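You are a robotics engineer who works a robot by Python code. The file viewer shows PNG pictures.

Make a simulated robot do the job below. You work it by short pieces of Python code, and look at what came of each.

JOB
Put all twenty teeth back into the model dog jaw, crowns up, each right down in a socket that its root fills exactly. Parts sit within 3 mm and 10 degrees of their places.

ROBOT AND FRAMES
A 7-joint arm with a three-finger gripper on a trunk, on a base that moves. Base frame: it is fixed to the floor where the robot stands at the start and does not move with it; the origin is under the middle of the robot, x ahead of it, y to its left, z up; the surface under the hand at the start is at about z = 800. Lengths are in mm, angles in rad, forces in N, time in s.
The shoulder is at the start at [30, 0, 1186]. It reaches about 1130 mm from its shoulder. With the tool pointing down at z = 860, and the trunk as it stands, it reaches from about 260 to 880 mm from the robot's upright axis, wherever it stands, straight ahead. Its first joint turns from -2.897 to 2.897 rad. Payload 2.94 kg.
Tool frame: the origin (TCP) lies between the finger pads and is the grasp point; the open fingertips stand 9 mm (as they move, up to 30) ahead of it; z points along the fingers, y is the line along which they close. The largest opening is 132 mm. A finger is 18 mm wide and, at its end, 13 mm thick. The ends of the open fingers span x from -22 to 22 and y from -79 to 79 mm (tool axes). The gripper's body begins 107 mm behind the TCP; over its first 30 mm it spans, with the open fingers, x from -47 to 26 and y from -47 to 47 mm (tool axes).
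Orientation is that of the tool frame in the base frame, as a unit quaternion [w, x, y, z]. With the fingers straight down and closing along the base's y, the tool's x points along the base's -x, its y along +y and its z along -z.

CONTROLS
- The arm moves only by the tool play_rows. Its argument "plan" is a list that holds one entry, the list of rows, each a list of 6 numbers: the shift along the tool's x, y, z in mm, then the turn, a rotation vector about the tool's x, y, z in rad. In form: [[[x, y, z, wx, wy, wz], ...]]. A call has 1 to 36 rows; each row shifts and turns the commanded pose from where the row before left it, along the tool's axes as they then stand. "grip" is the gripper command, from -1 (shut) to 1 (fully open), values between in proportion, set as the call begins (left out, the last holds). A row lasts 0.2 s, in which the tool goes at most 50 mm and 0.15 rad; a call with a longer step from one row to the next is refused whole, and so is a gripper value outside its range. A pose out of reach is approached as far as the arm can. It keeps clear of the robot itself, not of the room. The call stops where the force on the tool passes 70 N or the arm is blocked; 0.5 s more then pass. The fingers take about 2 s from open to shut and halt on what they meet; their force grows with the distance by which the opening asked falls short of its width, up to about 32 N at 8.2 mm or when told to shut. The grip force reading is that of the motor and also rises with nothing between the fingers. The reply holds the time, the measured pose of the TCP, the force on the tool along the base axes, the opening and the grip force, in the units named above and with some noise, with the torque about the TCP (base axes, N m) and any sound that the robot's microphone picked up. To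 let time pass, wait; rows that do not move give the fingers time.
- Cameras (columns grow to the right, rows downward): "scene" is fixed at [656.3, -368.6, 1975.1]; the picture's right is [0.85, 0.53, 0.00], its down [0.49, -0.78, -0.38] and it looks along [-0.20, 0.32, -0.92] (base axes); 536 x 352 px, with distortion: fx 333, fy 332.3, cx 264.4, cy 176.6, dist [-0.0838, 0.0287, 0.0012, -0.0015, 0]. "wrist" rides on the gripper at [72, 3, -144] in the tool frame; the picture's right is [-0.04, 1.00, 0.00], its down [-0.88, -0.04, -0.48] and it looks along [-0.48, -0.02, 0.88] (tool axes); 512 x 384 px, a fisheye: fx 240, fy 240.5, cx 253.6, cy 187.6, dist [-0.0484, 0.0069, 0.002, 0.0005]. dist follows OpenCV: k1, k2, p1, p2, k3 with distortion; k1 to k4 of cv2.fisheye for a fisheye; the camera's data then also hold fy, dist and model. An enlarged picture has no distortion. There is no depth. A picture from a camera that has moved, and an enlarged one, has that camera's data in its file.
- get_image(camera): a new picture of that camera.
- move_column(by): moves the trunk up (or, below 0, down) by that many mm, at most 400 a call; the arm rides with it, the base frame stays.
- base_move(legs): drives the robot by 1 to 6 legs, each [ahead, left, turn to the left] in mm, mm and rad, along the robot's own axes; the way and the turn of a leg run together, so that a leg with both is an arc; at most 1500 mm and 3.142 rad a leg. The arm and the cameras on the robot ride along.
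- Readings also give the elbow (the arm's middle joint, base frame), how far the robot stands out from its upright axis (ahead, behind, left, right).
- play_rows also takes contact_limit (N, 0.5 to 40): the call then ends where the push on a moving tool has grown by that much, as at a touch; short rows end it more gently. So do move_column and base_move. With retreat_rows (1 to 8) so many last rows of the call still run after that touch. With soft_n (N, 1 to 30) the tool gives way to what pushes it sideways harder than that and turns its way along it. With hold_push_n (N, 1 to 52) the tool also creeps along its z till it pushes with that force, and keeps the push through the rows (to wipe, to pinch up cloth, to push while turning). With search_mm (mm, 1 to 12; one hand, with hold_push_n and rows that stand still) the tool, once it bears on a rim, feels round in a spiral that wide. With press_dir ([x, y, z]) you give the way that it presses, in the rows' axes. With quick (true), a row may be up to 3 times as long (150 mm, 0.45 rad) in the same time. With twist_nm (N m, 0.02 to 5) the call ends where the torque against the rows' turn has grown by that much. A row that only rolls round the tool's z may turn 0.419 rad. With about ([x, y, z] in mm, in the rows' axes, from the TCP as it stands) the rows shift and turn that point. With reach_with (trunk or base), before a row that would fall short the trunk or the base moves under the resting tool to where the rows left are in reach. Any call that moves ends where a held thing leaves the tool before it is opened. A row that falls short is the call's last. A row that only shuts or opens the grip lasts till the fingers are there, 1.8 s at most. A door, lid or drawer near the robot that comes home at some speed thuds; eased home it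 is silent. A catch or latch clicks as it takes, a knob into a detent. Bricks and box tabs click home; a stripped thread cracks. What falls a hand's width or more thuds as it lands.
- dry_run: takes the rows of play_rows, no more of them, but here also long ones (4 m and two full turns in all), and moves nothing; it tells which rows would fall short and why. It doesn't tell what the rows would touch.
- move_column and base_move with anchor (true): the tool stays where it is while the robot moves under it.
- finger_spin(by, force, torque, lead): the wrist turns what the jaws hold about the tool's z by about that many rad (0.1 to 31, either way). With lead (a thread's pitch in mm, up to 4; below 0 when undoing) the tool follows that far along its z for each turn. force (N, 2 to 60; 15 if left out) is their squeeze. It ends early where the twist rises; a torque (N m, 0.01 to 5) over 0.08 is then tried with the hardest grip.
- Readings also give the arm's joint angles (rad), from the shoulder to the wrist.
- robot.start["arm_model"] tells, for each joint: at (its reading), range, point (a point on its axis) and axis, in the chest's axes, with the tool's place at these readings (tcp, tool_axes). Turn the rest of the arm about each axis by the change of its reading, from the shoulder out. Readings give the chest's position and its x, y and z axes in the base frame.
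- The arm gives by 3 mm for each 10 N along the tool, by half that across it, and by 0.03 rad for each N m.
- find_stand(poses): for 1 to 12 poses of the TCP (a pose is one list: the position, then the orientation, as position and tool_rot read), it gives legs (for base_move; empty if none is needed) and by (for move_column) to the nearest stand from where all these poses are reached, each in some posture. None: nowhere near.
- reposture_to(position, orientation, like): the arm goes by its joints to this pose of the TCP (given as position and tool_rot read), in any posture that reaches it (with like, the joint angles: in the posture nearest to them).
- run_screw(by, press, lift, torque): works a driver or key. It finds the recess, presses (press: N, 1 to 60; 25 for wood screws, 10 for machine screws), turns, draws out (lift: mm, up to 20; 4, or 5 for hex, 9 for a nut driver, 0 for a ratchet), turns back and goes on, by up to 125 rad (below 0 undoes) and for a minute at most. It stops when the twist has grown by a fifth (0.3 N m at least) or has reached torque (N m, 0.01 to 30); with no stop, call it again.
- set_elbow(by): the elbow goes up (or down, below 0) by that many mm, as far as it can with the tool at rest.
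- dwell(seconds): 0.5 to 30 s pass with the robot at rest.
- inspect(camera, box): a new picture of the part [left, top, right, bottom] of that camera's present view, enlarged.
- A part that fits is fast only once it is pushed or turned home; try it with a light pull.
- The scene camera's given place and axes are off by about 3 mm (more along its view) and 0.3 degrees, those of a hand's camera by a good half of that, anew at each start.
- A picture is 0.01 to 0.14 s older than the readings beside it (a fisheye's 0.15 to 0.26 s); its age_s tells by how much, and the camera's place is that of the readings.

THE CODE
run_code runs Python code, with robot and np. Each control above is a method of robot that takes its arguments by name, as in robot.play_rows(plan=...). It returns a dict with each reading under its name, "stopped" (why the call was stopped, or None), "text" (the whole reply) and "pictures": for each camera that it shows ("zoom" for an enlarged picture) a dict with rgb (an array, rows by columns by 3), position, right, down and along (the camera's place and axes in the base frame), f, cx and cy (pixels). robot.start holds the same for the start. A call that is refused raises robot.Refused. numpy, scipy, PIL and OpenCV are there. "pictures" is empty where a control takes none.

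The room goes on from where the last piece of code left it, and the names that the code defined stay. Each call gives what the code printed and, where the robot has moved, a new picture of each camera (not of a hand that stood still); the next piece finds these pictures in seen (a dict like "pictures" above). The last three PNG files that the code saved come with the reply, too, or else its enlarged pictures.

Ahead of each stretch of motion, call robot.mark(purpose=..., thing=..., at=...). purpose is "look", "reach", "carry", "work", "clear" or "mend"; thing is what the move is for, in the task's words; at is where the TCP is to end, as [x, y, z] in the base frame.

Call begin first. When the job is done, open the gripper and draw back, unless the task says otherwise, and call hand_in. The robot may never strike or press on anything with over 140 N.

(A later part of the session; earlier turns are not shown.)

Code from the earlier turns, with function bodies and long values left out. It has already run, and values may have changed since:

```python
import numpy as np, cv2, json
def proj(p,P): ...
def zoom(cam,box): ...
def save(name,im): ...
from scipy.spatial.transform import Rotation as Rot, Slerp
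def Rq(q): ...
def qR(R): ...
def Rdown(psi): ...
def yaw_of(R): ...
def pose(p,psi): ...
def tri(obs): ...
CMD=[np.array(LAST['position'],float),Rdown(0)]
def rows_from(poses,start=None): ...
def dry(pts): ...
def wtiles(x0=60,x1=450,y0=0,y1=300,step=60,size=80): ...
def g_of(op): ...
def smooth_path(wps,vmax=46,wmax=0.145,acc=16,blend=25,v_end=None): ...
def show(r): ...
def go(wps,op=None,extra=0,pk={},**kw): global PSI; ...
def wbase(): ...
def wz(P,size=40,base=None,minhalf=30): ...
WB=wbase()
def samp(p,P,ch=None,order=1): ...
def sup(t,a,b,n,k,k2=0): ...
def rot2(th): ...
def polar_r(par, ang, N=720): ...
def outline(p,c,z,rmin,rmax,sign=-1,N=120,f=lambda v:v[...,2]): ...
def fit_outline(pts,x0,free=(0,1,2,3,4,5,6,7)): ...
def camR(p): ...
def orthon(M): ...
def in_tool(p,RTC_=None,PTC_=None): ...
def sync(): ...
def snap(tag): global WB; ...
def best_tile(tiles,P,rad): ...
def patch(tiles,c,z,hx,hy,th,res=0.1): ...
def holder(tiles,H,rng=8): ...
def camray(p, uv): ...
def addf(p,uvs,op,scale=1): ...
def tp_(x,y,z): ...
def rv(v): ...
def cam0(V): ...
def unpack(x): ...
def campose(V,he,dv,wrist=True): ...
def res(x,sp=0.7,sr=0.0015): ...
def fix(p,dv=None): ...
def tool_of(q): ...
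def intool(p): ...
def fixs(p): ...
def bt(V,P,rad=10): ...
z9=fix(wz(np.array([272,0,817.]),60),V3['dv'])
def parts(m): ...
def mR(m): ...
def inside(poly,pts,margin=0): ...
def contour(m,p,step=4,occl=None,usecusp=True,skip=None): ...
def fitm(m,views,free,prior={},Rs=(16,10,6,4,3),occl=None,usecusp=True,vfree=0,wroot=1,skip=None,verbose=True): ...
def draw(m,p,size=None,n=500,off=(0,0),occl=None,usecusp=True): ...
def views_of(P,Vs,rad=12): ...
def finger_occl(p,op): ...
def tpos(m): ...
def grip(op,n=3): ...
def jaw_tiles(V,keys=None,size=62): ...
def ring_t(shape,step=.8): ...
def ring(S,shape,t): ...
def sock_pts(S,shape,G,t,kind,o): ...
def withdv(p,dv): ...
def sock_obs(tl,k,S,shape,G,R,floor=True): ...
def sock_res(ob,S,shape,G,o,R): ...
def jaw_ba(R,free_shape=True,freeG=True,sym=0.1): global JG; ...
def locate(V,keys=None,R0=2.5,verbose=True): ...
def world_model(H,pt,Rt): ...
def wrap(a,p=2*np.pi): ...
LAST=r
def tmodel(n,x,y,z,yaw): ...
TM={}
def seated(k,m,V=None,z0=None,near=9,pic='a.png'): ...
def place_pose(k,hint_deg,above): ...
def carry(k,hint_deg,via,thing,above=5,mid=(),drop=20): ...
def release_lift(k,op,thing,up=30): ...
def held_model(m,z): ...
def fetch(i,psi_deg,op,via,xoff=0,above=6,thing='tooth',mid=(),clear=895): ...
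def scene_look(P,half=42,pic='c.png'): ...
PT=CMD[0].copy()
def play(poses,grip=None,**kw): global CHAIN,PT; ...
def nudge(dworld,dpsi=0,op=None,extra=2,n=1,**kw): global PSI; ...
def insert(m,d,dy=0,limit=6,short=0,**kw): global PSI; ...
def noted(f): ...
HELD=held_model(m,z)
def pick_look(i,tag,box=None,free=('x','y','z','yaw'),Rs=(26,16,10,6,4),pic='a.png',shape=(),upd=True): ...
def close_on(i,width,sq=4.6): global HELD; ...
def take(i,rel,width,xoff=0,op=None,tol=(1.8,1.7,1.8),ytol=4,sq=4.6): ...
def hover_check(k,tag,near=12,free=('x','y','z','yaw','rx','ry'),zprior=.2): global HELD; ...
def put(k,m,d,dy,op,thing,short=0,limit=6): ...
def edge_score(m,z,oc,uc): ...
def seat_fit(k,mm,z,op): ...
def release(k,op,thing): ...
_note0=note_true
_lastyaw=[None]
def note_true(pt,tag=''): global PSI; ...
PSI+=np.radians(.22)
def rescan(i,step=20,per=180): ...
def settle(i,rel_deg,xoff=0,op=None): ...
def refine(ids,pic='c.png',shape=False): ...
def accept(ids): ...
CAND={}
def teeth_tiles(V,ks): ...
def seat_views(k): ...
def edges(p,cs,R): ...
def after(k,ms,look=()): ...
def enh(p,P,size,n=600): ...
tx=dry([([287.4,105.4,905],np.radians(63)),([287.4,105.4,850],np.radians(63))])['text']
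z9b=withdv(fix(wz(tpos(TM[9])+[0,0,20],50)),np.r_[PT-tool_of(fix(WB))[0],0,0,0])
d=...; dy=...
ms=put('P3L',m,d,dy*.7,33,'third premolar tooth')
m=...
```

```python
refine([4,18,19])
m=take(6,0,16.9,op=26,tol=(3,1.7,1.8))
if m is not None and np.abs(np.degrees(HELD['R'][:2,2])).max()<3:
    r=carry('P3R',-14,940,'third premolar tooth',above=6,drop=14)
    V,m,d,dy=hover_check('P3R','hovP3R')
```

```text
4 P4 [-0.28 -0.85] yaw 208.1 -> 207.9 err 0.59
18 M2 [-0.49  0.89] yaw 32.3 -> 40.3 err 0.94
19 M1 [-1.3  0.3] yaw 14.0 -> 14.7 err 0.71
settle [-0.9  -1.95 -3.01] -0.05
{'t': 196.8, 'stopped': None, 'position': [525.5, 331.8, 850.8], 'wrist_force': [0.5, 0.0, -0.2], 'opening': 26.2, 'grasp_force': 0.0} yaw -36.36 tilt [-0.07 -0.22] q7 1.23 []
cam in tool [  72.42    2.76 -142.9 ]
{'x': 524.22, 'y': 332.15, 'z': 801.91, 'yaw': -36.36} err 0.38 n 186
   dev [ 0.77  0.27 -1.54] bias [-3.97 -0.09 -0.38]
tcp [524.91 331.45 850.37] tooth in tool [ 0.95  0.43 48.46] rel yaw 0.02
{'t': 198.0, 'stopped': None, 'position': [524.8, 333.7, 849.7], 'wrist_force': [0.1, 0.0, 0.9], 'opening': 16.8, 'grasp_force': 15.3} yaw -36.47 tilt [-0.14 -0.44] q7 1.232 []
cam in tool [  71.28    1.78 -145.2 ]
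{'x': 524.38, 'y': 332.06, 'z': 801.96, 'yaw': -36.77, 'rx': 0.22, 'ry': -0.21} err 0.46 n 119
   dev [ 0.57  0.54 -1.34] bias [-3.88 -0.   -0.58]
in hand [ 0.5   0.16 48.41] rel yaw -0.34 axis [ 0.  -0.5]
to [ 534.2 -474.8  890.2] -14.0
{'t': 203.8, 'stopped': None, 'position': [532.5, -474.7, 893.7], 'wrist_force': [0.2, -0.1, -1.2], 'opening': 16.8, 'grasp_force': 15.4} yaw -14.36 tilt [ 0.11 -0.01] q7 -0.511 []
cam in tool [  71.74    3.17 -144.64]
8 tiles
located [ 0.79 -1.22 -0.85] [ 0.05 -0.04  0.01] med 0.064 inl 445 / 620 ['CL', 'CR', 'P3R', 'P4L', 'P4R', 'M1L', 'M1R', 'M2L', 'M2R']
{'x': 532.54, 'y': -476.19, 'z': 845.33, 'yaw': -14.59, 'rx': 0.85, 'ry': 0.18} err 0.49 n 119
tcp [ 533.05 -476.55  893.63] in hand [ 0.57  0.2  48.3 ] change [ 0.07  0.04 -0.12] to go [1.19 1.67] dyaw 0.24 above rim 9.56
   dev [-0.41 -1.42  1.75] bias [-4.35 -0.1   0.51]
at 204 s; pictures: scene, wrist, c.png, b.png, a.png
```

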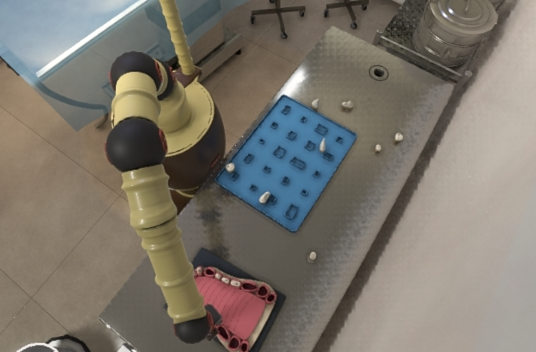

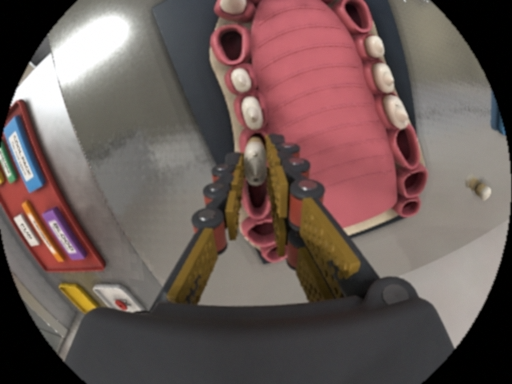

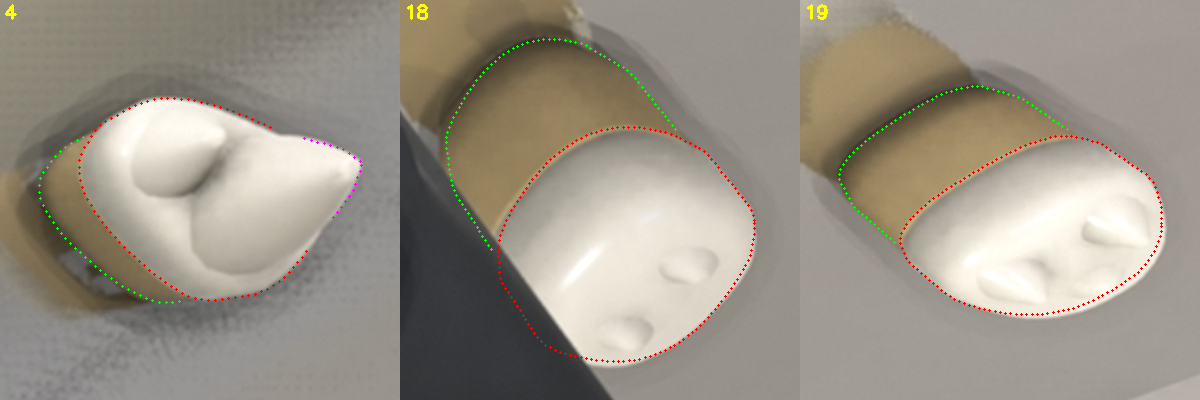

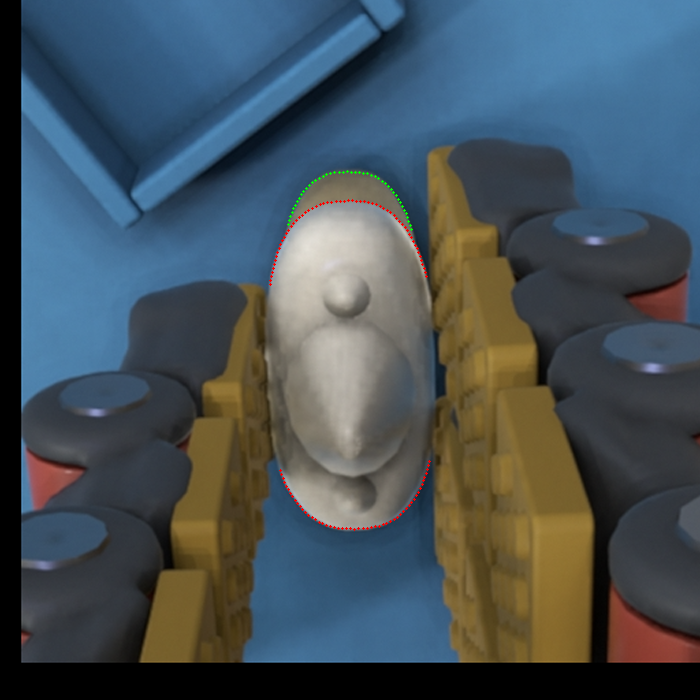

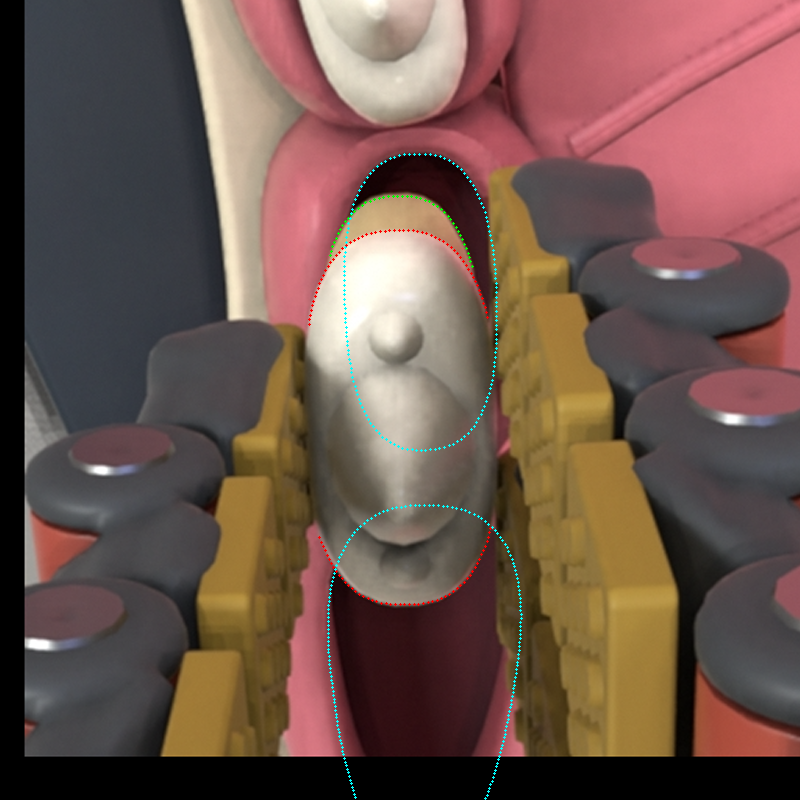

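```python
ms=put('P3R',m,d,dy*.7,42,'third premolar tooth')
for i in(9,19): TM[i].update(h3=12.0,st=.9,k=-.252,n=2.58,a=14.0,b=14.66)
for i in(16,18): TM[i].update(h3=11.7,st=.86)
if after('P3R',ms,['P2R','P3L','P2L']):
    r=fetch(16,18.1,42,908,thing='second molar tooth',clear=893)
    m,pt,Rt=pick_look(16,'pre16',shape=('a','b','n'))
```

```text
{'t': 206.3, 'stopped': "stopped in row 10: the force on the tool changed by as much as was asked; the commanded pose now lies on the row's line, as far along as the tool got", 'position': [534.8, -475.3, 868.7], 'wrist_force': [-0.9, -0.3, 1.8], 'opening': 16.8, 'grasp_force': 15.1} yaw -13.89 tilt [-0.1   0.13] q7 -0.518 []
aim z 868.1 mean force None
cam in tool [  73.34    4.34 -143.83]
7 tiles
located [ 0.85 -0.49 -0.05] [-0.03  0.01 -0.  ] med 0.065 inl 504 / 682 ['P4R', 'M1R', 'CR', 'M2R', 'P4L', 'CL', 'M1L', 'M2L']
{'x': 533.89, 'y': -474.14, 'z': 820.45} err 0.30 n 119
tcp [ 534.5  -474.66  868.75] bottom z 820.45 off [0.16 0.38] slip [ 0.02 -0.02  0.01]
   dev [-0.16  0.35  0.03] bias [-0.14  0.29  0.02]
{'t': 207.4, 'stopped': None, 'position': [533.7, -474.1, 869.7], 'wrist_force': [0.2, 0.4, 0.4], 'opening': 42.0, 'grasp_force': 0.2} yaw -13.90 tilt [-0.21  0.14] q7 -0.518 []
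cam in tool [  72.72    3.18 -142.59]
7 tiles
located [ 0.57 -0.34 -0.  ] [-0.03  0.   -0.02] med 0.072 inl 519 / 700 ['P4R', 'M1R', 'CR', 'M2R', 'P4L', 'CL', 'M1L', 'M2L']
{'x': 533.75, 'y': -474.44, 'z': 820.49, 'yaw': -14.53} err 0.80 n 186
   dev [-0.72  0.34 -0.07] bias [-0.49  0.46 -0.01]
{'t': 211.3, 'stopped': None, 'position': [696.6, -126.7, 853.8], 'wrist_force': [-0.4, 0.3, 0.1], 'opening': 42.0, 'grasp_force': 0.2} yaw 17.95 tilt [-0.04  0.23] q7 -0.506 []
cam in tool [  71.13    3.97 -143.63]
{'x': 698.38, 'y': -125.51, 'z': 798.31, 'yaw': 17.86, 'a': 8.85, 'b': 12.36, 'n': 2.55} err 0.45 n 189
   dev [-1.11 -1.01  0.22] bias [-1.   -0.41  0.14]
tcp [ 696.88 -126.43  853.71] tooth in tool [-1.79  0.44 55.4 ] rel yaw -0.13
at 211 s; pictures: scene, wrist, c.png, a.png
```

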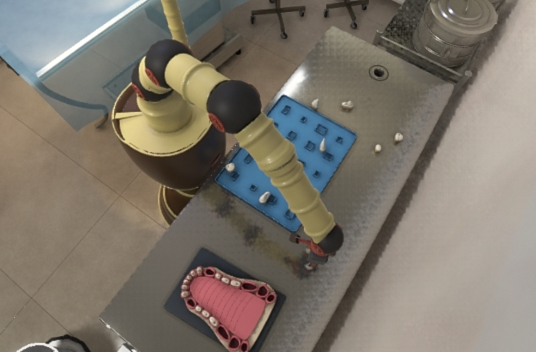

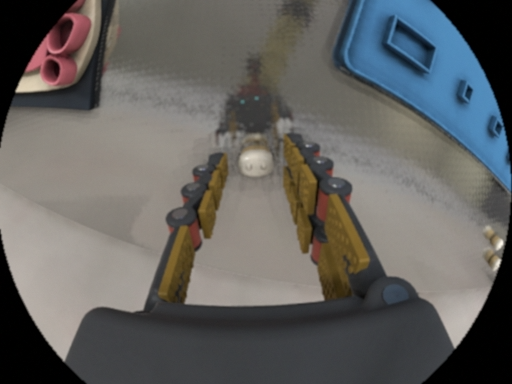

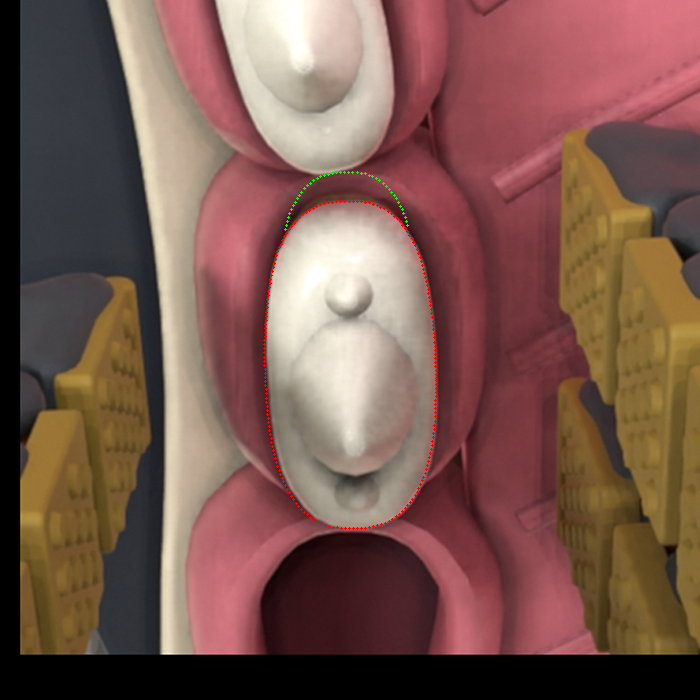

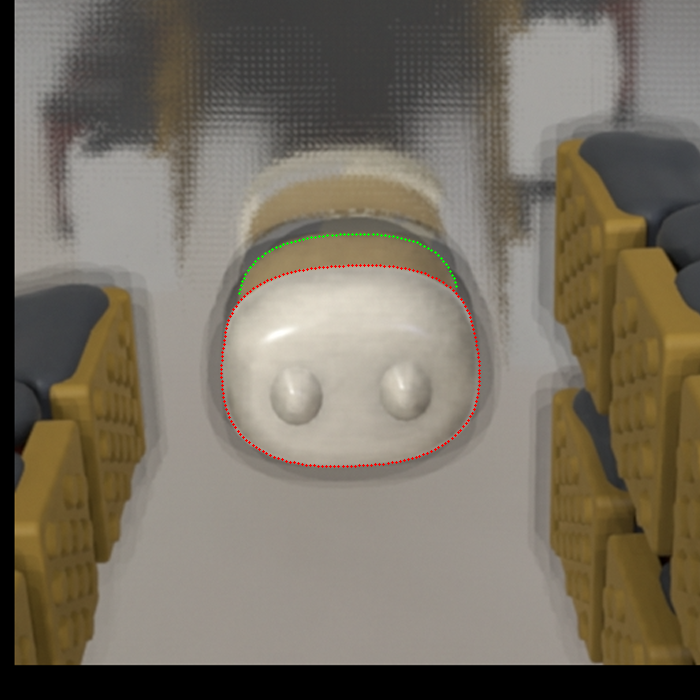

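```python
m=take(16,0,26.0,op=35,tol=(2,1.7,1.8))
if m is not None and np.abs(np.degrees(HELD['R'][:2,2])).max()<3:
    r=carry('M2R',20,908,'second molar tooth',above=6,drop=12)
    V,m,d,dy=hover_check('M2R','hovM2R')
```

```text
settle [ 1.46  1.14 -6.4 ] -0.13
{'t': 212.1, 'stopped': None, 'position': [697.2, -125.8, 847.5], 'wrist_force': [-0.7, -0.1, 0.0], 'opening': 35.4, 'grasp_force': 0.1} yaw 17.95 tilt [ 0.13 -0.1 ] q7 -0.494 []
cam in tool [  71.37    4.47 -144.33]
{'x': 697.36, 'y': -125.18, 'z': 798.25, 'yaw': 17.78} err 0.44 n 195
   dev [-0.69 -0.64  0.37] bias [-1.3  -0.68  0.3 ]
tcp [ 697.85 -125.75  847.73] tooth in tool [-0.25  0.68 49.48] rel yaw -0.23
{'t': 213.3, 'stopped': None, 'position': [697.0, -126.3, 847.9], 'wrist_force': [-0.1, -0.2, -0.2], 'opening': 26.2, 'grasp_force': 15.7} yaw 17.83 tilt [-0.08 -0.24] q7 -0.496 []
cam in tool [  71.73    3.31 -143.13]
{'x': 698.41, 'y': -125.96, 'z': 798.17, 'yaw': 17.63, 'rx': -0.28, 'ry': 0.38} err 0.44 n 154
   dev [-0.64 -0.63  0.23] bias [-1.5  -0.88  0.37]
in hand [-8.00e-01 -4.00e-02  4.95e+01] rel yaw -0.38 axis [-0.3 -0.1]
to [ 655.3 -486.2  891.3] 21.0
{'t': 217.4, 'stopped': None, 'position': [657.0, -485.8, 893.7], 'wrist_force': [1.3, 0.8, -0.1], 'opening': 26.2, 'grasp_force': 15.7} yaw 21.09 tilt [ 0.02 -0.11] q7 -1.03 []
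cam in tool [  73.85    3.75 -142.48]
6 tiles
located [ 1.66 -0.15  0.  ] [ 0.01 -0.    0.01] med 0.067 inl 403 / 514 ['P4L', 'P4R', 'M1L', 'M1R', 'M2L', 'M2R']
{'x': 657.66, 'y': -486.72, 'z': 842.88, 'yaw': 20.63, 'rx': -0.44, 'ry': 0.85} err 0.47 n 154
tcp [ 657.04 -486.83  892.5 ] in hand [-6.200e-01 -2.000e-02  4.962e+01] change [0.18 0.02 0.12] to go [-1.56  0.79] dyaw -0.00 above rim 7.11
   dev [ 0.62 -1.35  1.19] bias [-0.7  -0.46  0.52]
at 217 s; pictures: scene, wrist, b.png, a.png
```

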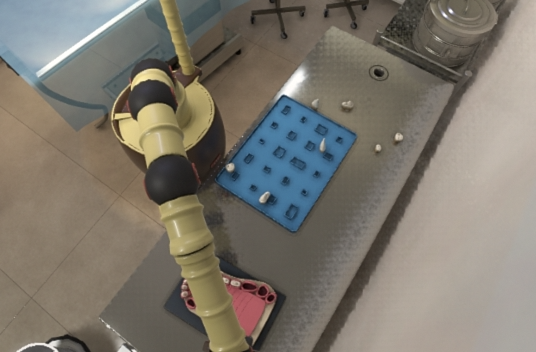

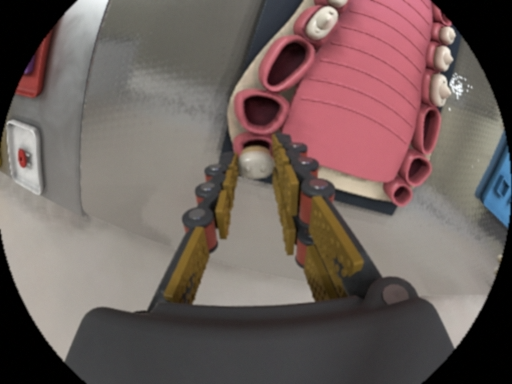

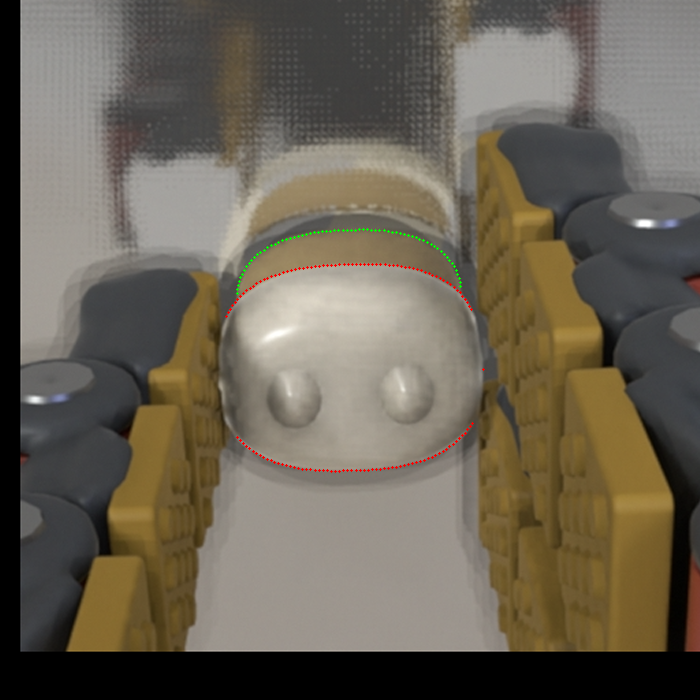

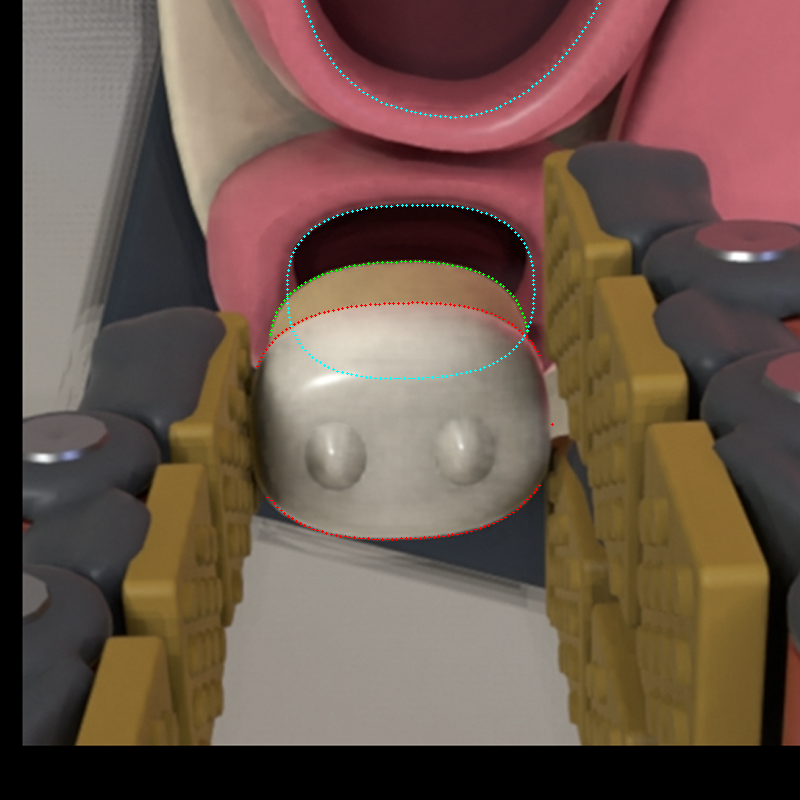

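```python
ZB=820.1
ms=put('M2R',m,d,dy*.7,42,'second molar tooth')
if after('M2R',ms,['P3R','P3L','P2L']):
    TM[18].update({k:TM[16][k] for k in('a','b','n')},yaw=np.radians(34))
    r=fetch(18,34,42,905,thing='second molar tooth',clear=885)
    m,pt,Rt=pick_look(18,'pre18')
```

```text
{'t': 219.7, 'stopped': None, 'position': [654.2, -485.4, 871.2], 'wrist_force': [1.7, -3.5, 0.2], 'opening': 26.2, 'grasp_force': 15.7} yaw 21.09 tilt [ 0.29 -0.3 ] q7 -1.028 []
aim z 869.7 mean force [1.72, -3.26, 0.9]
cam in tool [  71.72    2.97 -143.43]
5 tiles
located [0.74 0.88 0.09] [ 0.01  0.   -0.02] med 0.064 inl 360 / 457 ['M1R', 'P4R', 'M2L', 'M1L', 'P4L']
{'x': 656.03, 'y': -485.62, 'z': 821.23} err 0.27 n 155
tcp [ 655.25 -485.45  870.86] bottom z 821.23 off [-0.06  0.31] slip [-0.02 -0.09  0.01]
   dev [ 0.04 -0.01  1.32] bias [-0.69 -0.47  0.87]
{'t': 220.9, 'stopped': None, 'position': [652.9, -485.2, 869.8], 'wrist_force': [-0.1, 0.8, 0.5], 'opening': 41.6, 'grasp_force': 0.0} yaw 20.98 tilt [0. 0.] q7 -1.028 []
cam in tool [  70.26    3.06 -142.9 ]
5 tiles
located [-0.25  1.42  0.67] [0.   0.   0.02] med 0.066 inl 361 / 454 ['M1R', 'P4R', 'M2L', 'M1L', 'P4L']
{'x': 656.09, 'y': -485.9, 'z': 820.68, 'yaw': 20.55} err 0.90 n 195
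   dev [-0.52  1.06  0.09] bias [-0.8  -0.23  0.89]
{'t': 227.1, 'stopped': None, 'position': [716.0, 376.1, 853.4], 'wrist_force': [0.7, 0.3, 0.9], 'opening': 41.6, 'grasp_force': 0.0} yaw 33.83 tilt [-0.15 -0.29] q7 -0.086 []
cam in tool [  72.85    3.17 -143.85]
{'x': 714.77, 'y': 376.63, 'z': 798.22, 'yaw': 31.9} err 0.40 n 189
   dev [ 1.31 -0.93  0.35] bias [-1.   -1.03  0.71]
tcp [715.73 375.72 853.43] tooth in tool [-0.14  1.66 55.21] rel yaw -1.91
at 227 s; pictures: scene, wrist, c.png, a.png
```

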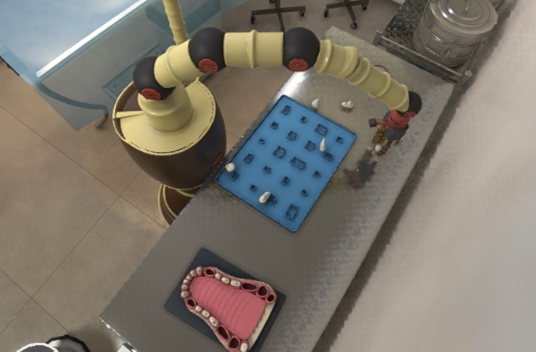

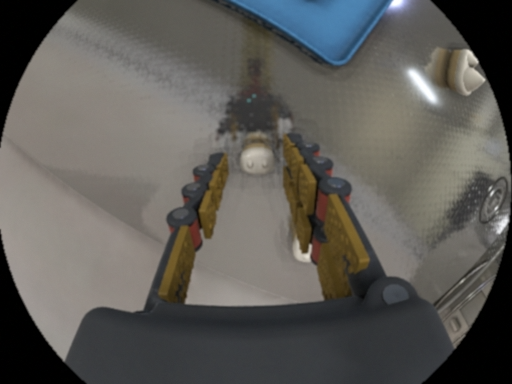

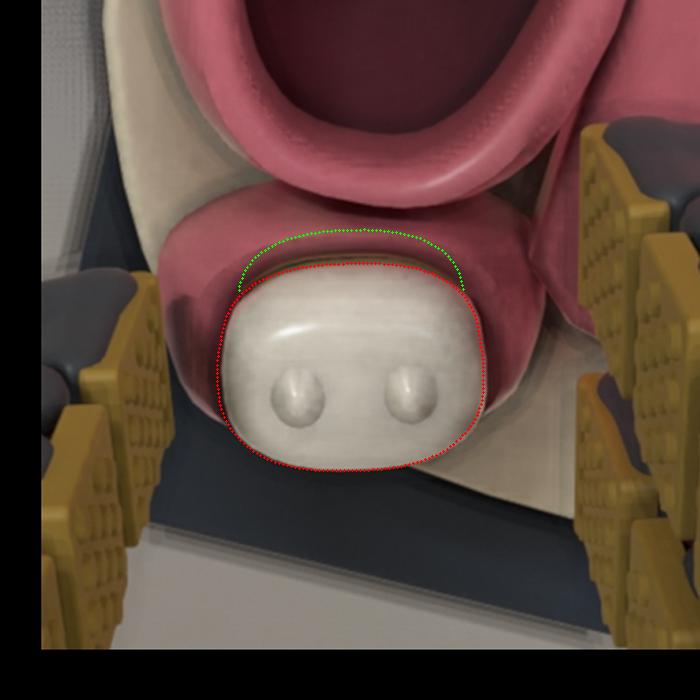

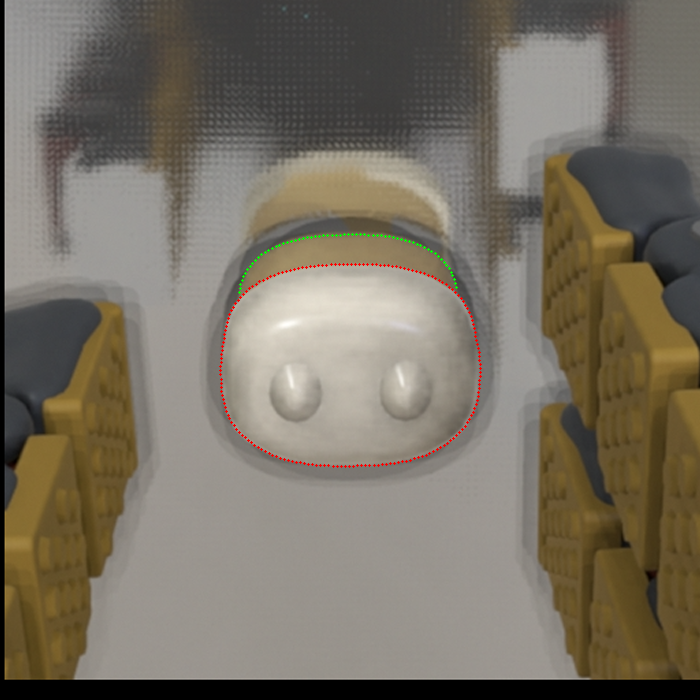

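```python
m=take(18,0,26.0,op=35,tol=(2,1.7,1.8))
if m is not None and np.abs(np.degrees(HELD['R'][:2,2])).max()<3:
    r=carry('M2L',-15,908,'second molar tooth',above=6,drop=12)
    V,m,d,dy=hover_check('M2L','hovM2L')
```

```text
settle [-1.03  1.17 -6.21] -1.91
{'t': 228.0, 'stopped': None, 'position': [714.2, 378.8, 847.4], 'wrist_force': [0.6, 0.7, 1.6], 'opening': 34.4, 'grasp_force': 0.0} yaw 31.94 tilt [ 0.06 -0.22] q7 -0.052 []
cam in tool [  72.9     1.66 -143.13]
{'x': 713.63, 'y': 378.83, 'z': 798.18, 'yaw': 32.17} err 0.50 n 195
   dev [ 0.76 -0.55  0.08] bias [-0.84 -1.15  0.73]
tcp [715.04 376.65 847.16] tooth in tool [ 0.1   1.52 48.97] rel yaw 0.07
{'t': 229.2, 'stopped': None, 'position': [714.2, 379.2, 847.4], 'wrist_force': [-0.1, -0.2, 1.1], 'opening': 25.7, 'grasp_force': 14.7} yaw 31.94 tilt [-0.05 -0.25] q7 -0.051 []
cam in tool [  71.87    2.7  -143.99]
{'x': 714.57, 'y': 376.73, 'z': 798.15, 'yaw': 31.73, 'rx': -0.23, 'ry': 0.32} err 0.52 n 148
   dev [ 0.53 -0.03  0.22] bias [-0.73 -1.15  0.77]
in hand [3.200e-01 1.000e-02 4.919e+01] rel yaw -0.39 axis [-0.2 -0.2]
to [ 648.1 -317.7  891. ] -14.6
{'t': 234.5, 'stopped': None, 'position': [651.3, -314.3, 890.7], 'wrist_force': [0.0, 0.5, 0.6], 'opening': 25.7, 'grasp_force': 15.7} yaw -14.70 tilt [-0.13 -0.1 ] q7 -0.215 []
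cam in tool [  73.51    2.68 -144.68]
5 tiles
located [ 0.41 -2.45 -0.4 ] [ 0.01 -0.01 -0.05] med 0.069 inl 340 / 457 ['P4L', 'P4R', 'M1L', 'M1R', 'M2L']
{'x': 648.97, 'y': -317.16, 'z': 841.92, 'yaw': -14.82, 'rx': 0.34, 'ry': 1.12} err 0.41 n 150
tcp [ 649.73 -317.3   891.15] in hand [ 0.59 -0.06 49.23] change [ 0.27 -0.08  0.04] to go [-1.17 -0.42] dyaw -0.19 above rim 6.15
   dev [ 1.49 -0.29  0.13] bias [-0.37 -0.51  0.93]
at 234 s; pictures: scene, wrist, b.png, a.png
```

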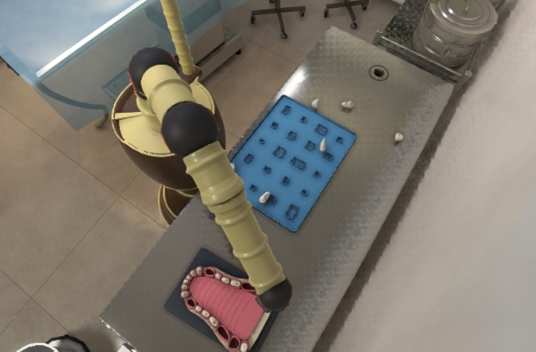

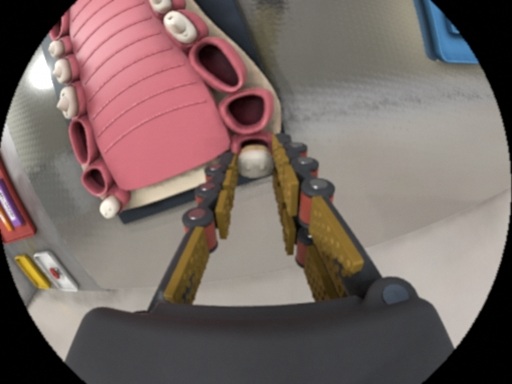

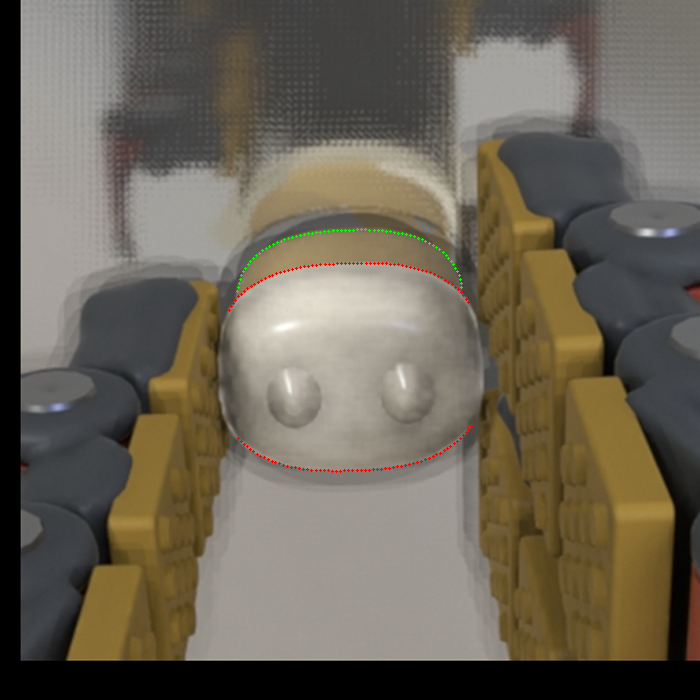

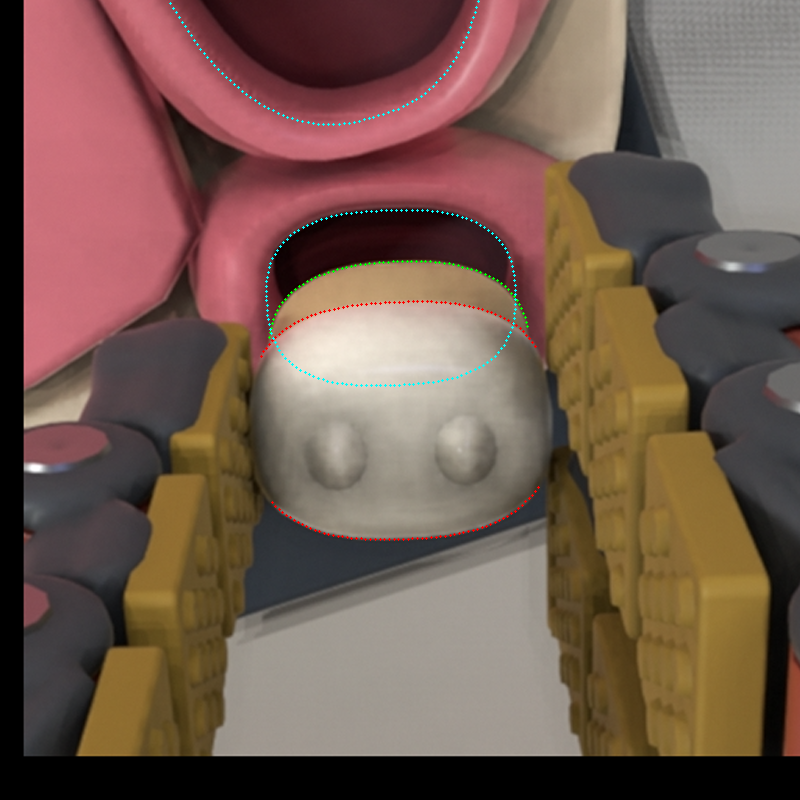

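```python
ms=put('M2L',m,d,dy*.7,40,'second molar tooth')
if after('M2L',ms,['M2R','P3R','P3L']):
    TM[11].update(ht=48.5,ca=13,cb=9.6,cx=-6.5,tx=0,k=-.255)
    BIGBOX=[203,100,313,210]
    r=fetch(11,82.5,40,908,xoff=-7.5,thing='fourth premolar tooth',clear=885)
    m,pt,Rt=pick_look(11,'pre11',shape=('a','b','k','n'))
```

```text
{'t': 237.1, 'stopped': "stopped in row 11: the force on the tool changed by as much as was asked; the commanded pose now lies on the row's line, as far along as the tool got", 'position': [646.9, -316.4, 869.6], 'wrist_force': [-0.5, -3.5, 1.8], 'opening': 25.7, 'grasp_force': 15.0} yaw -14.93 tilt [ 0.28 -0.5 ] q7 -0.208 []
aim z 869.3 mean force [2.71, -5.12, 1.55]
cam in tool [  70.37    2.71 -144.02]
4 tiles
located [ 0.54  0.53 -0.45] [ 0.01 -0.01 -0.05] med 0.082 inl 281 / 428 ['M1L', 'P4L', 'M1R', 'P4R']
{'x': 647.86, 'y': -317.16, 'z': 819.99} err 0.23 n 150
tcp [ 648.34 -316.96  869.23] bottom z 819.99 off [0.05 0.42] slip [-0.   -0.02  0.01]
   dev [ 0.78 -0.3  -0.2 ] bias [ 0.66 -0.25 -0.17]
{'t': 238.3, 'stopped': None, 'position': [648.3, -317.5, 868.9], 'wrist_force': [0.0, 0.1, 0.6], 'opening': 40.4, 'grasp_force': 0.1} yaw -14.95 tilt [ 0.3  -0.39] q7 -0.209 []
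cam in tool [  72.07    4.18 -144.71]
4 tiles
located [ 0.52  0.65 -0.59] [ 0.01 -0.01 -0.05] med 0.073 inl 311 / 428 ['M1L', 'P4L', 'M1R', 'P4R']
{'x': 647.82, 'y': -317.55, 'z': 820.52, 'yaw': -15.18} err 0.85 n 196
   dev [ 0.46  0.33 -0.3 ] bias [ 0.88 -0.09 -0.32]
{'t': 242.8, 'stopped': None, 'position': [446.6, -40.9, 855.7], 'wrist_force': [0.5, 0.7, -0.5], 'opening': 40.4, 'grasp_force': 0.0} yaw 82.46 tilt [ 0.14 -0.33] q7 -1.522 []
cam in tool [  71.81    2.75 -142.12]
{'x': 447.22, 'y': -33.46, 'z': 802.1, 'yaw': 82.91, 'a': 23.19, 'b': 9.87, 'k': -0.257, 'n': 2.52} err 0.59 n 195
   dev [ 1.11 -0.03 -1.48] bias [ 1.22 -0.07 -1.14]
tcp [445.77 -40.18 854.93] tooth in tool [-7.57  0.76 52.79] rel yaw 0.50
at 243 s; pictures: scene, wrist, c.png, a.png
```

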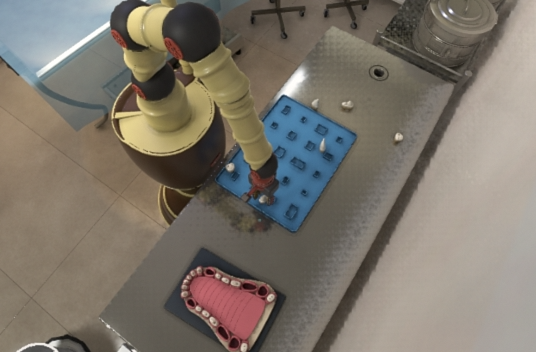

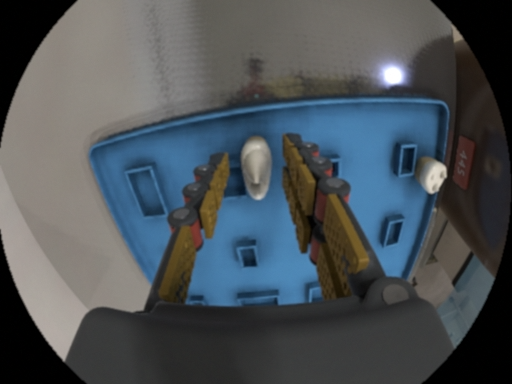

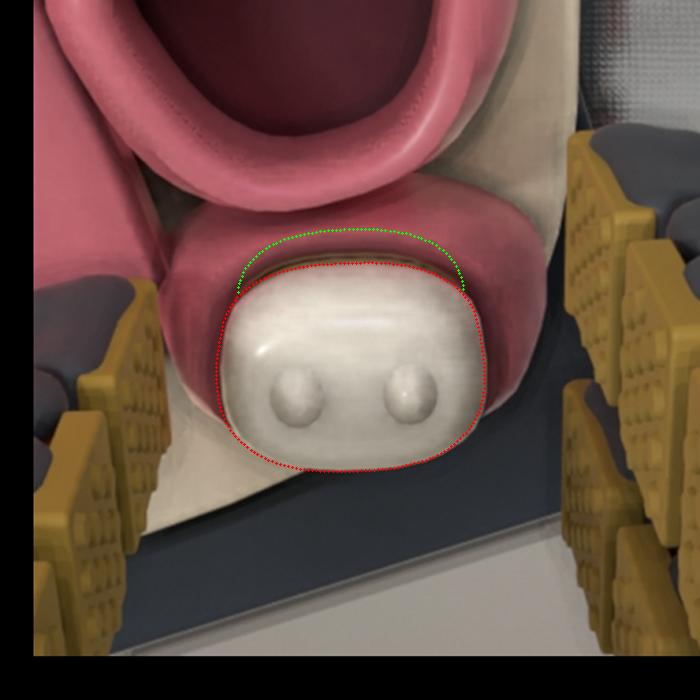

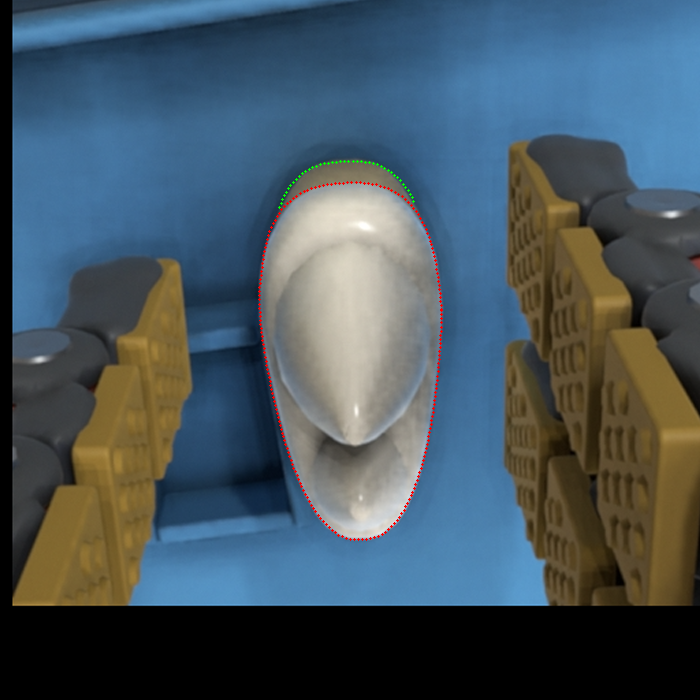

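```python
def note_true(pt,tag=''):
    global PSI
    if _lastyaw[0]!=LAST['t']:
        _lastyaw[0]=LAST['t']; Rm=tool_of(fix(WB))[1]
        Rn=rv(.3*Rot.from_matrix(Rm@CMD[1].T).as_rotvec())@CMD[1]; PSI+=wrap(yaw_of(Rn)-PSI); CMD[1]=Rn
    _note0(pt,tag)
Rm=tool_of(fix(WB))[1]; CMD[1]=rv(.7*Rot.from_matrix(Rm@CMD[1].T).as_rotvec()*[1,1,0])@CMD[1]
refine([9])
m=take(11,0,22.7,xoff=-7.5,op=32,tol=(2.5,1.4,1.8))
if m is not None and np.abs(np.degrees(HELD['R'][:2,2])).max()<3:
    r=carry('P4R',-17,922,'fourth premolar tooth',above=6,drop=14)
    V,m,d,dy=hover_check('P4R','hovP4R')
```

```text
9 M1 [0.83 0.25] yaw -30.3 -> -32.5 err 0.81
settle [-0.75 -0.09 -3.83] 0.5
{'t': 243.5, 'stopped': None, 'position': [445.3, -41.4, 851.3], 'wrist_force': [-0.1, -0.1, 0.6], 'opening': 31.6, 'grasp_force': 0.6} yaw 82.87 tilt [-0.02 -0.32] q7 -1.531 []
cam in tool [  72.32    2.79 -144.6 ]
{'x': 446.16, 'y': -32.18, 'z': 802.32, 'yaw': 82.93} err 0.78 n 197
   dev [ 0.73 -1.35 -0.03] bias [ 1.53 -0.65 -1.16]
tcp [445.56 -42.17 851.72] tooth in tool [-9.79  0.68 49.34] rel yaw -0.11
{'t': 244.7, 'stopped': None, 'position': [445.1, -41.5, 851.4], 'wrist_force': [-0.2, 0.0, 0.0], 'opening': 24.9, 'grasp_force': 18.6} yaw 82.94 tilt [ 0.15 -0.17] q7 -1.545 []
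cam in tool [  72.89    4.1  -143.82]
{'x': 445.66, 'y': -31.7, 'z': 802.45, 'yaw': 87.57, 'rx': 0.79, 'ry': 0.38} err 0.71 n 177
   dev [ 0.45 -0.98 -0.12] bias [ 1.67 -0.96 -1.2 ]
in hand [-10.5    1.2   49.11] rel yaw 4.58 axis [ 0.9 -0.7]
to [ 567.5 -484.3  890.9] -21.9
{'t': 249.6, 'stopped': None, 'position': [567.4, -482.2, 890.1], 'wrist_force': [0.4, 1.0, 0.1], 'opening': 24.9, 'grasp_force': 18.6} yaw -21.79 tilt [ 0.23 -0.04] q7 -0.358 []
cam in tool [  73.36    3.73 -144.19]
5 tiles
located [ 0.98 -1.65 -1.45] [ 0.02 -0.01 -0.03] med 0.075 inl 271 / 384 ['CR', 'P4L', 'P4R', 'M1L', 'M1R']
{'x': 577.17, 'y': -486.34, 'z': 840.31, 'yaw': -17.52, 'rx': -0.15, 'ry': -1.12} err 0.78 n 176
tcp [ 566.96 -483.54  889.1 ] in hand [-10.35   1.13  48.83] change [ 0.15 -0.07 -0.28] to go [ 0.52 -0.75] dyaw 0.22 above rim 4.54
   dev [ 0.08 -0.17 -1.78] bias [ 1.25 -0.48 -1.25]
at 250 s; pictures: scene, wrist, c.png, b.png, a.png
```

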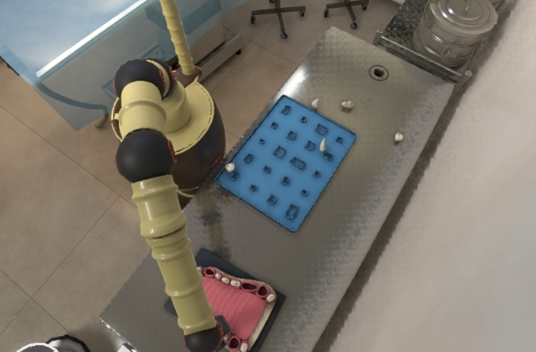

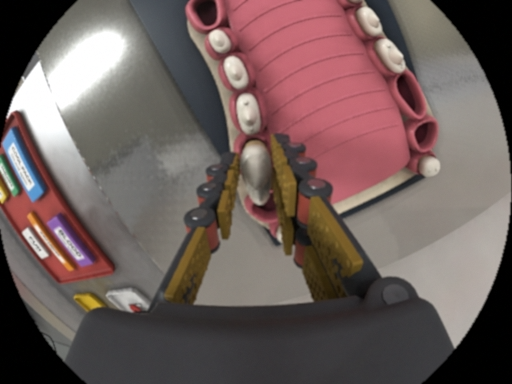

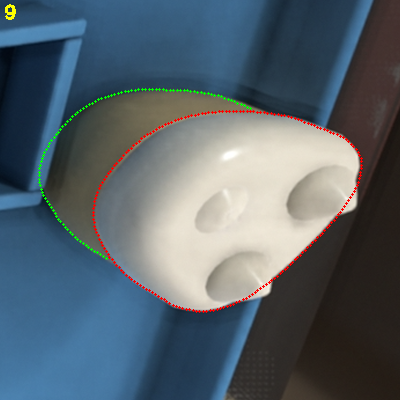

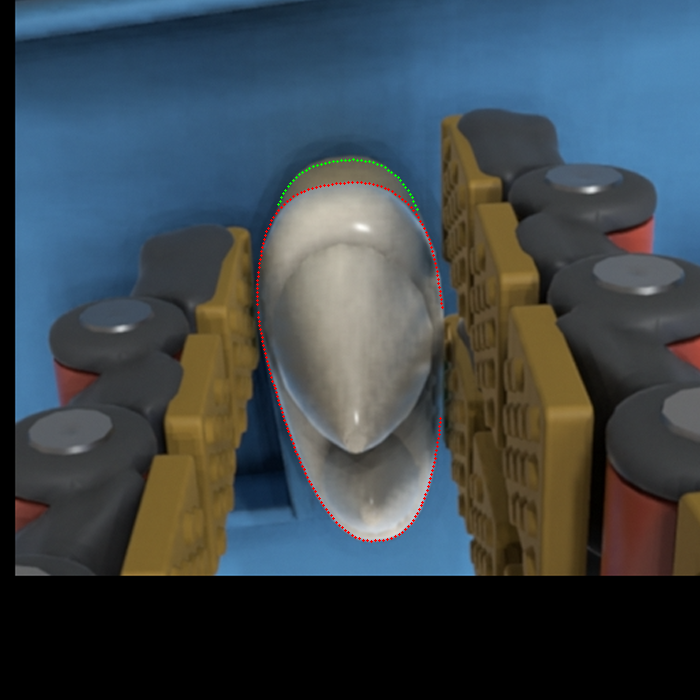

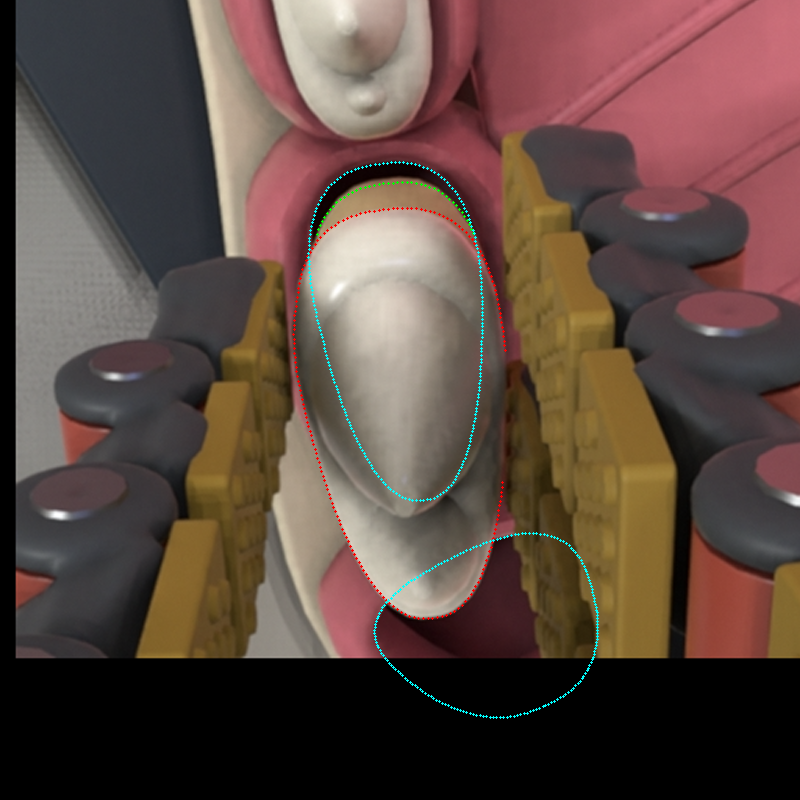

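```python
ms=put('P4R',m,d+np.array([.15,-.05]),dy*.7,40,'fourth premolar tooth',limit=7)
for pts in ([([269,0.5,905],np.radians(-32)),([269,0.5,849],np.radians(-32))],[([269,0.5,905],np.radians(-122)),([272,-1.5,849],np.radians(-122))],[([272,-1.5,905],np.radians(58)),([272,-1.5,849],np.radians(58))],[([761,467,905],np.radians(14)),([761,467,846],np.radians(14))]):
    print(dry([(CMD[0]+[0,0,50],PSI)]+pts)['text'])
```

```text
{'t': 252.0, 'stopped': None, 'position': [567.6, -484.0, 870.3], 'wrist_force': [1.8, -1.4, -0.6], 'opening': 24.9, 'grasp_force': 18.6} yaw -21.79 tilt [ 0.23 -0.04] q7 -0.358 []
aim z 868.9 mean force [0.67, -0.31, 0.24]
cam in tool [  71.88    2.17 -142.98]
3 tiles
located [1.16 1.44 0.06] [ 0.03 -0.   -0.03] med 0.079 inl 194 / 289 ['M1R', 'P4L', 'M1L']
{'x': 578.71, 'y': -487.01, 'z': 821.02} err 0.49 n 177
tcp [ 568.45 -484.17  869.73] bottom z 821.02 off [1.02 0.08] slip [ 0.03 -0.05 -0.06]
   dev [0.68 0.07 0.03] bias [ 1.43 -0.46 -1.24]
{'t': 253.2, 'stopped': None, 'position': [567.5, -484.0, 869.8], 'wrist_force': [-0.3, -0.4, 0.9], 'opening': 39.6, 'grasp_force': 0.1} yaw -21.79 tilt [0.25 0.07] q7 -0.36 []
cam in tool [  71.67    2.34 -143.05]
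3 tiles
located [0.19 1.18 0.21] [ 0.05  0.   -0.06] med 0.071 inl 238 / 325 ['M1R', 'P4L', 'M1L']
{'x': 577.7, 'y': -487.06, 'z': 821.05, 'yaw': -17.22} err 0.55 n 198
   dev [-0.31 -0.16 -0.28] bias [ 1.37 -0.5  -1.3 ]
every row is in reach
every row is in reach
every row is in reach
would fall short: row 3 (row 3: the arm is stretched; short by 40.0 mm and 0.0 rad; no clear posture reaches the last pose from here; it does with the base 100.0 mm ahead and 0.0 to the left; it does with the tool turned by [0.454, -0.279, 0.0] rad about the base axes; with reach_with the robot looks for a place from which the rows are in reach)
at 253 s; pictures: scene, wrist, a.png
```

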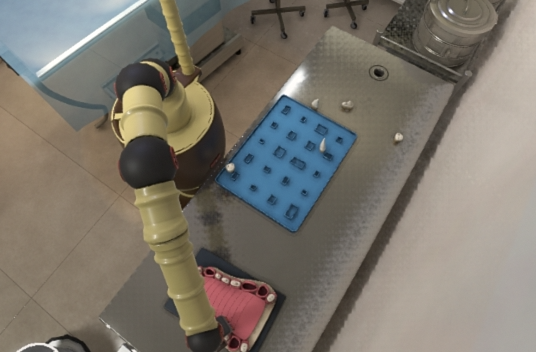

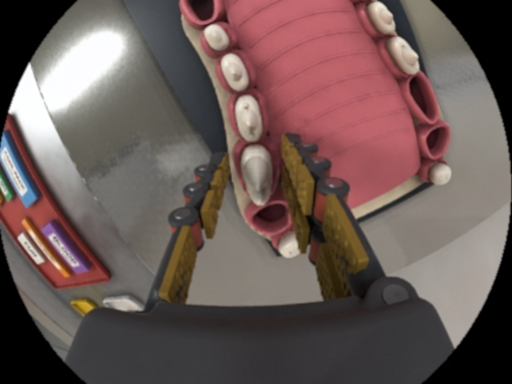

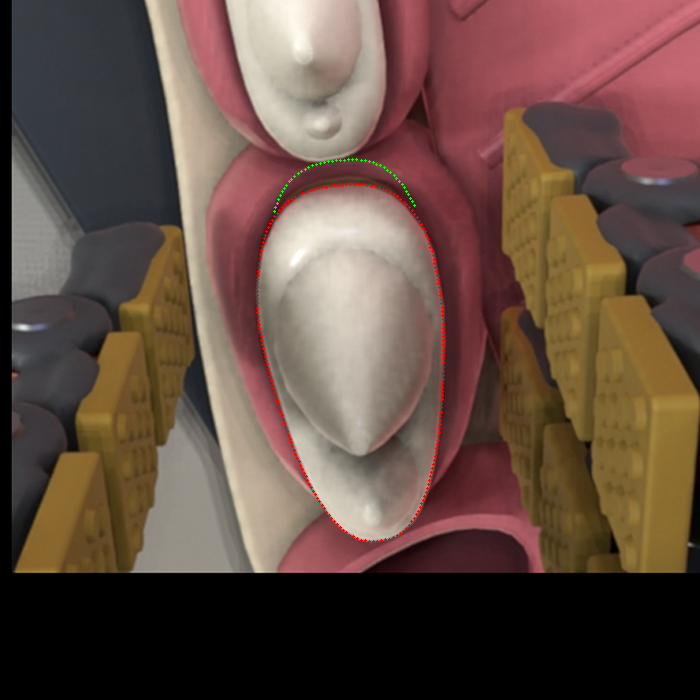

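```python
after('P4R',ms,['P3R','M2R','M2L','P3L'])
z=fixs(zoom('scene',[100,60,260,200])); im=cv2.resize(z['rgb'],None,fx=2,fy=2,interpolation=cv2.INTER_CUBIC)
th=np.linspace(0,2*np.pi,120)
for zz,rr,col in((1000,165,(255,0,0)),(950,175,(0,255,0)),(900,180,(0,255,255))):
    for u in proj(z,np.c_[rr*np.cos(th),rr*np.sin(th),np.full(120,zz)]): cv2.circle(im,(int(u[0]*2),int(u[1]*2)),1,col,-1)
save('a.png',im)
```

```text
at 253 s; pictures: c.png, a.png
```

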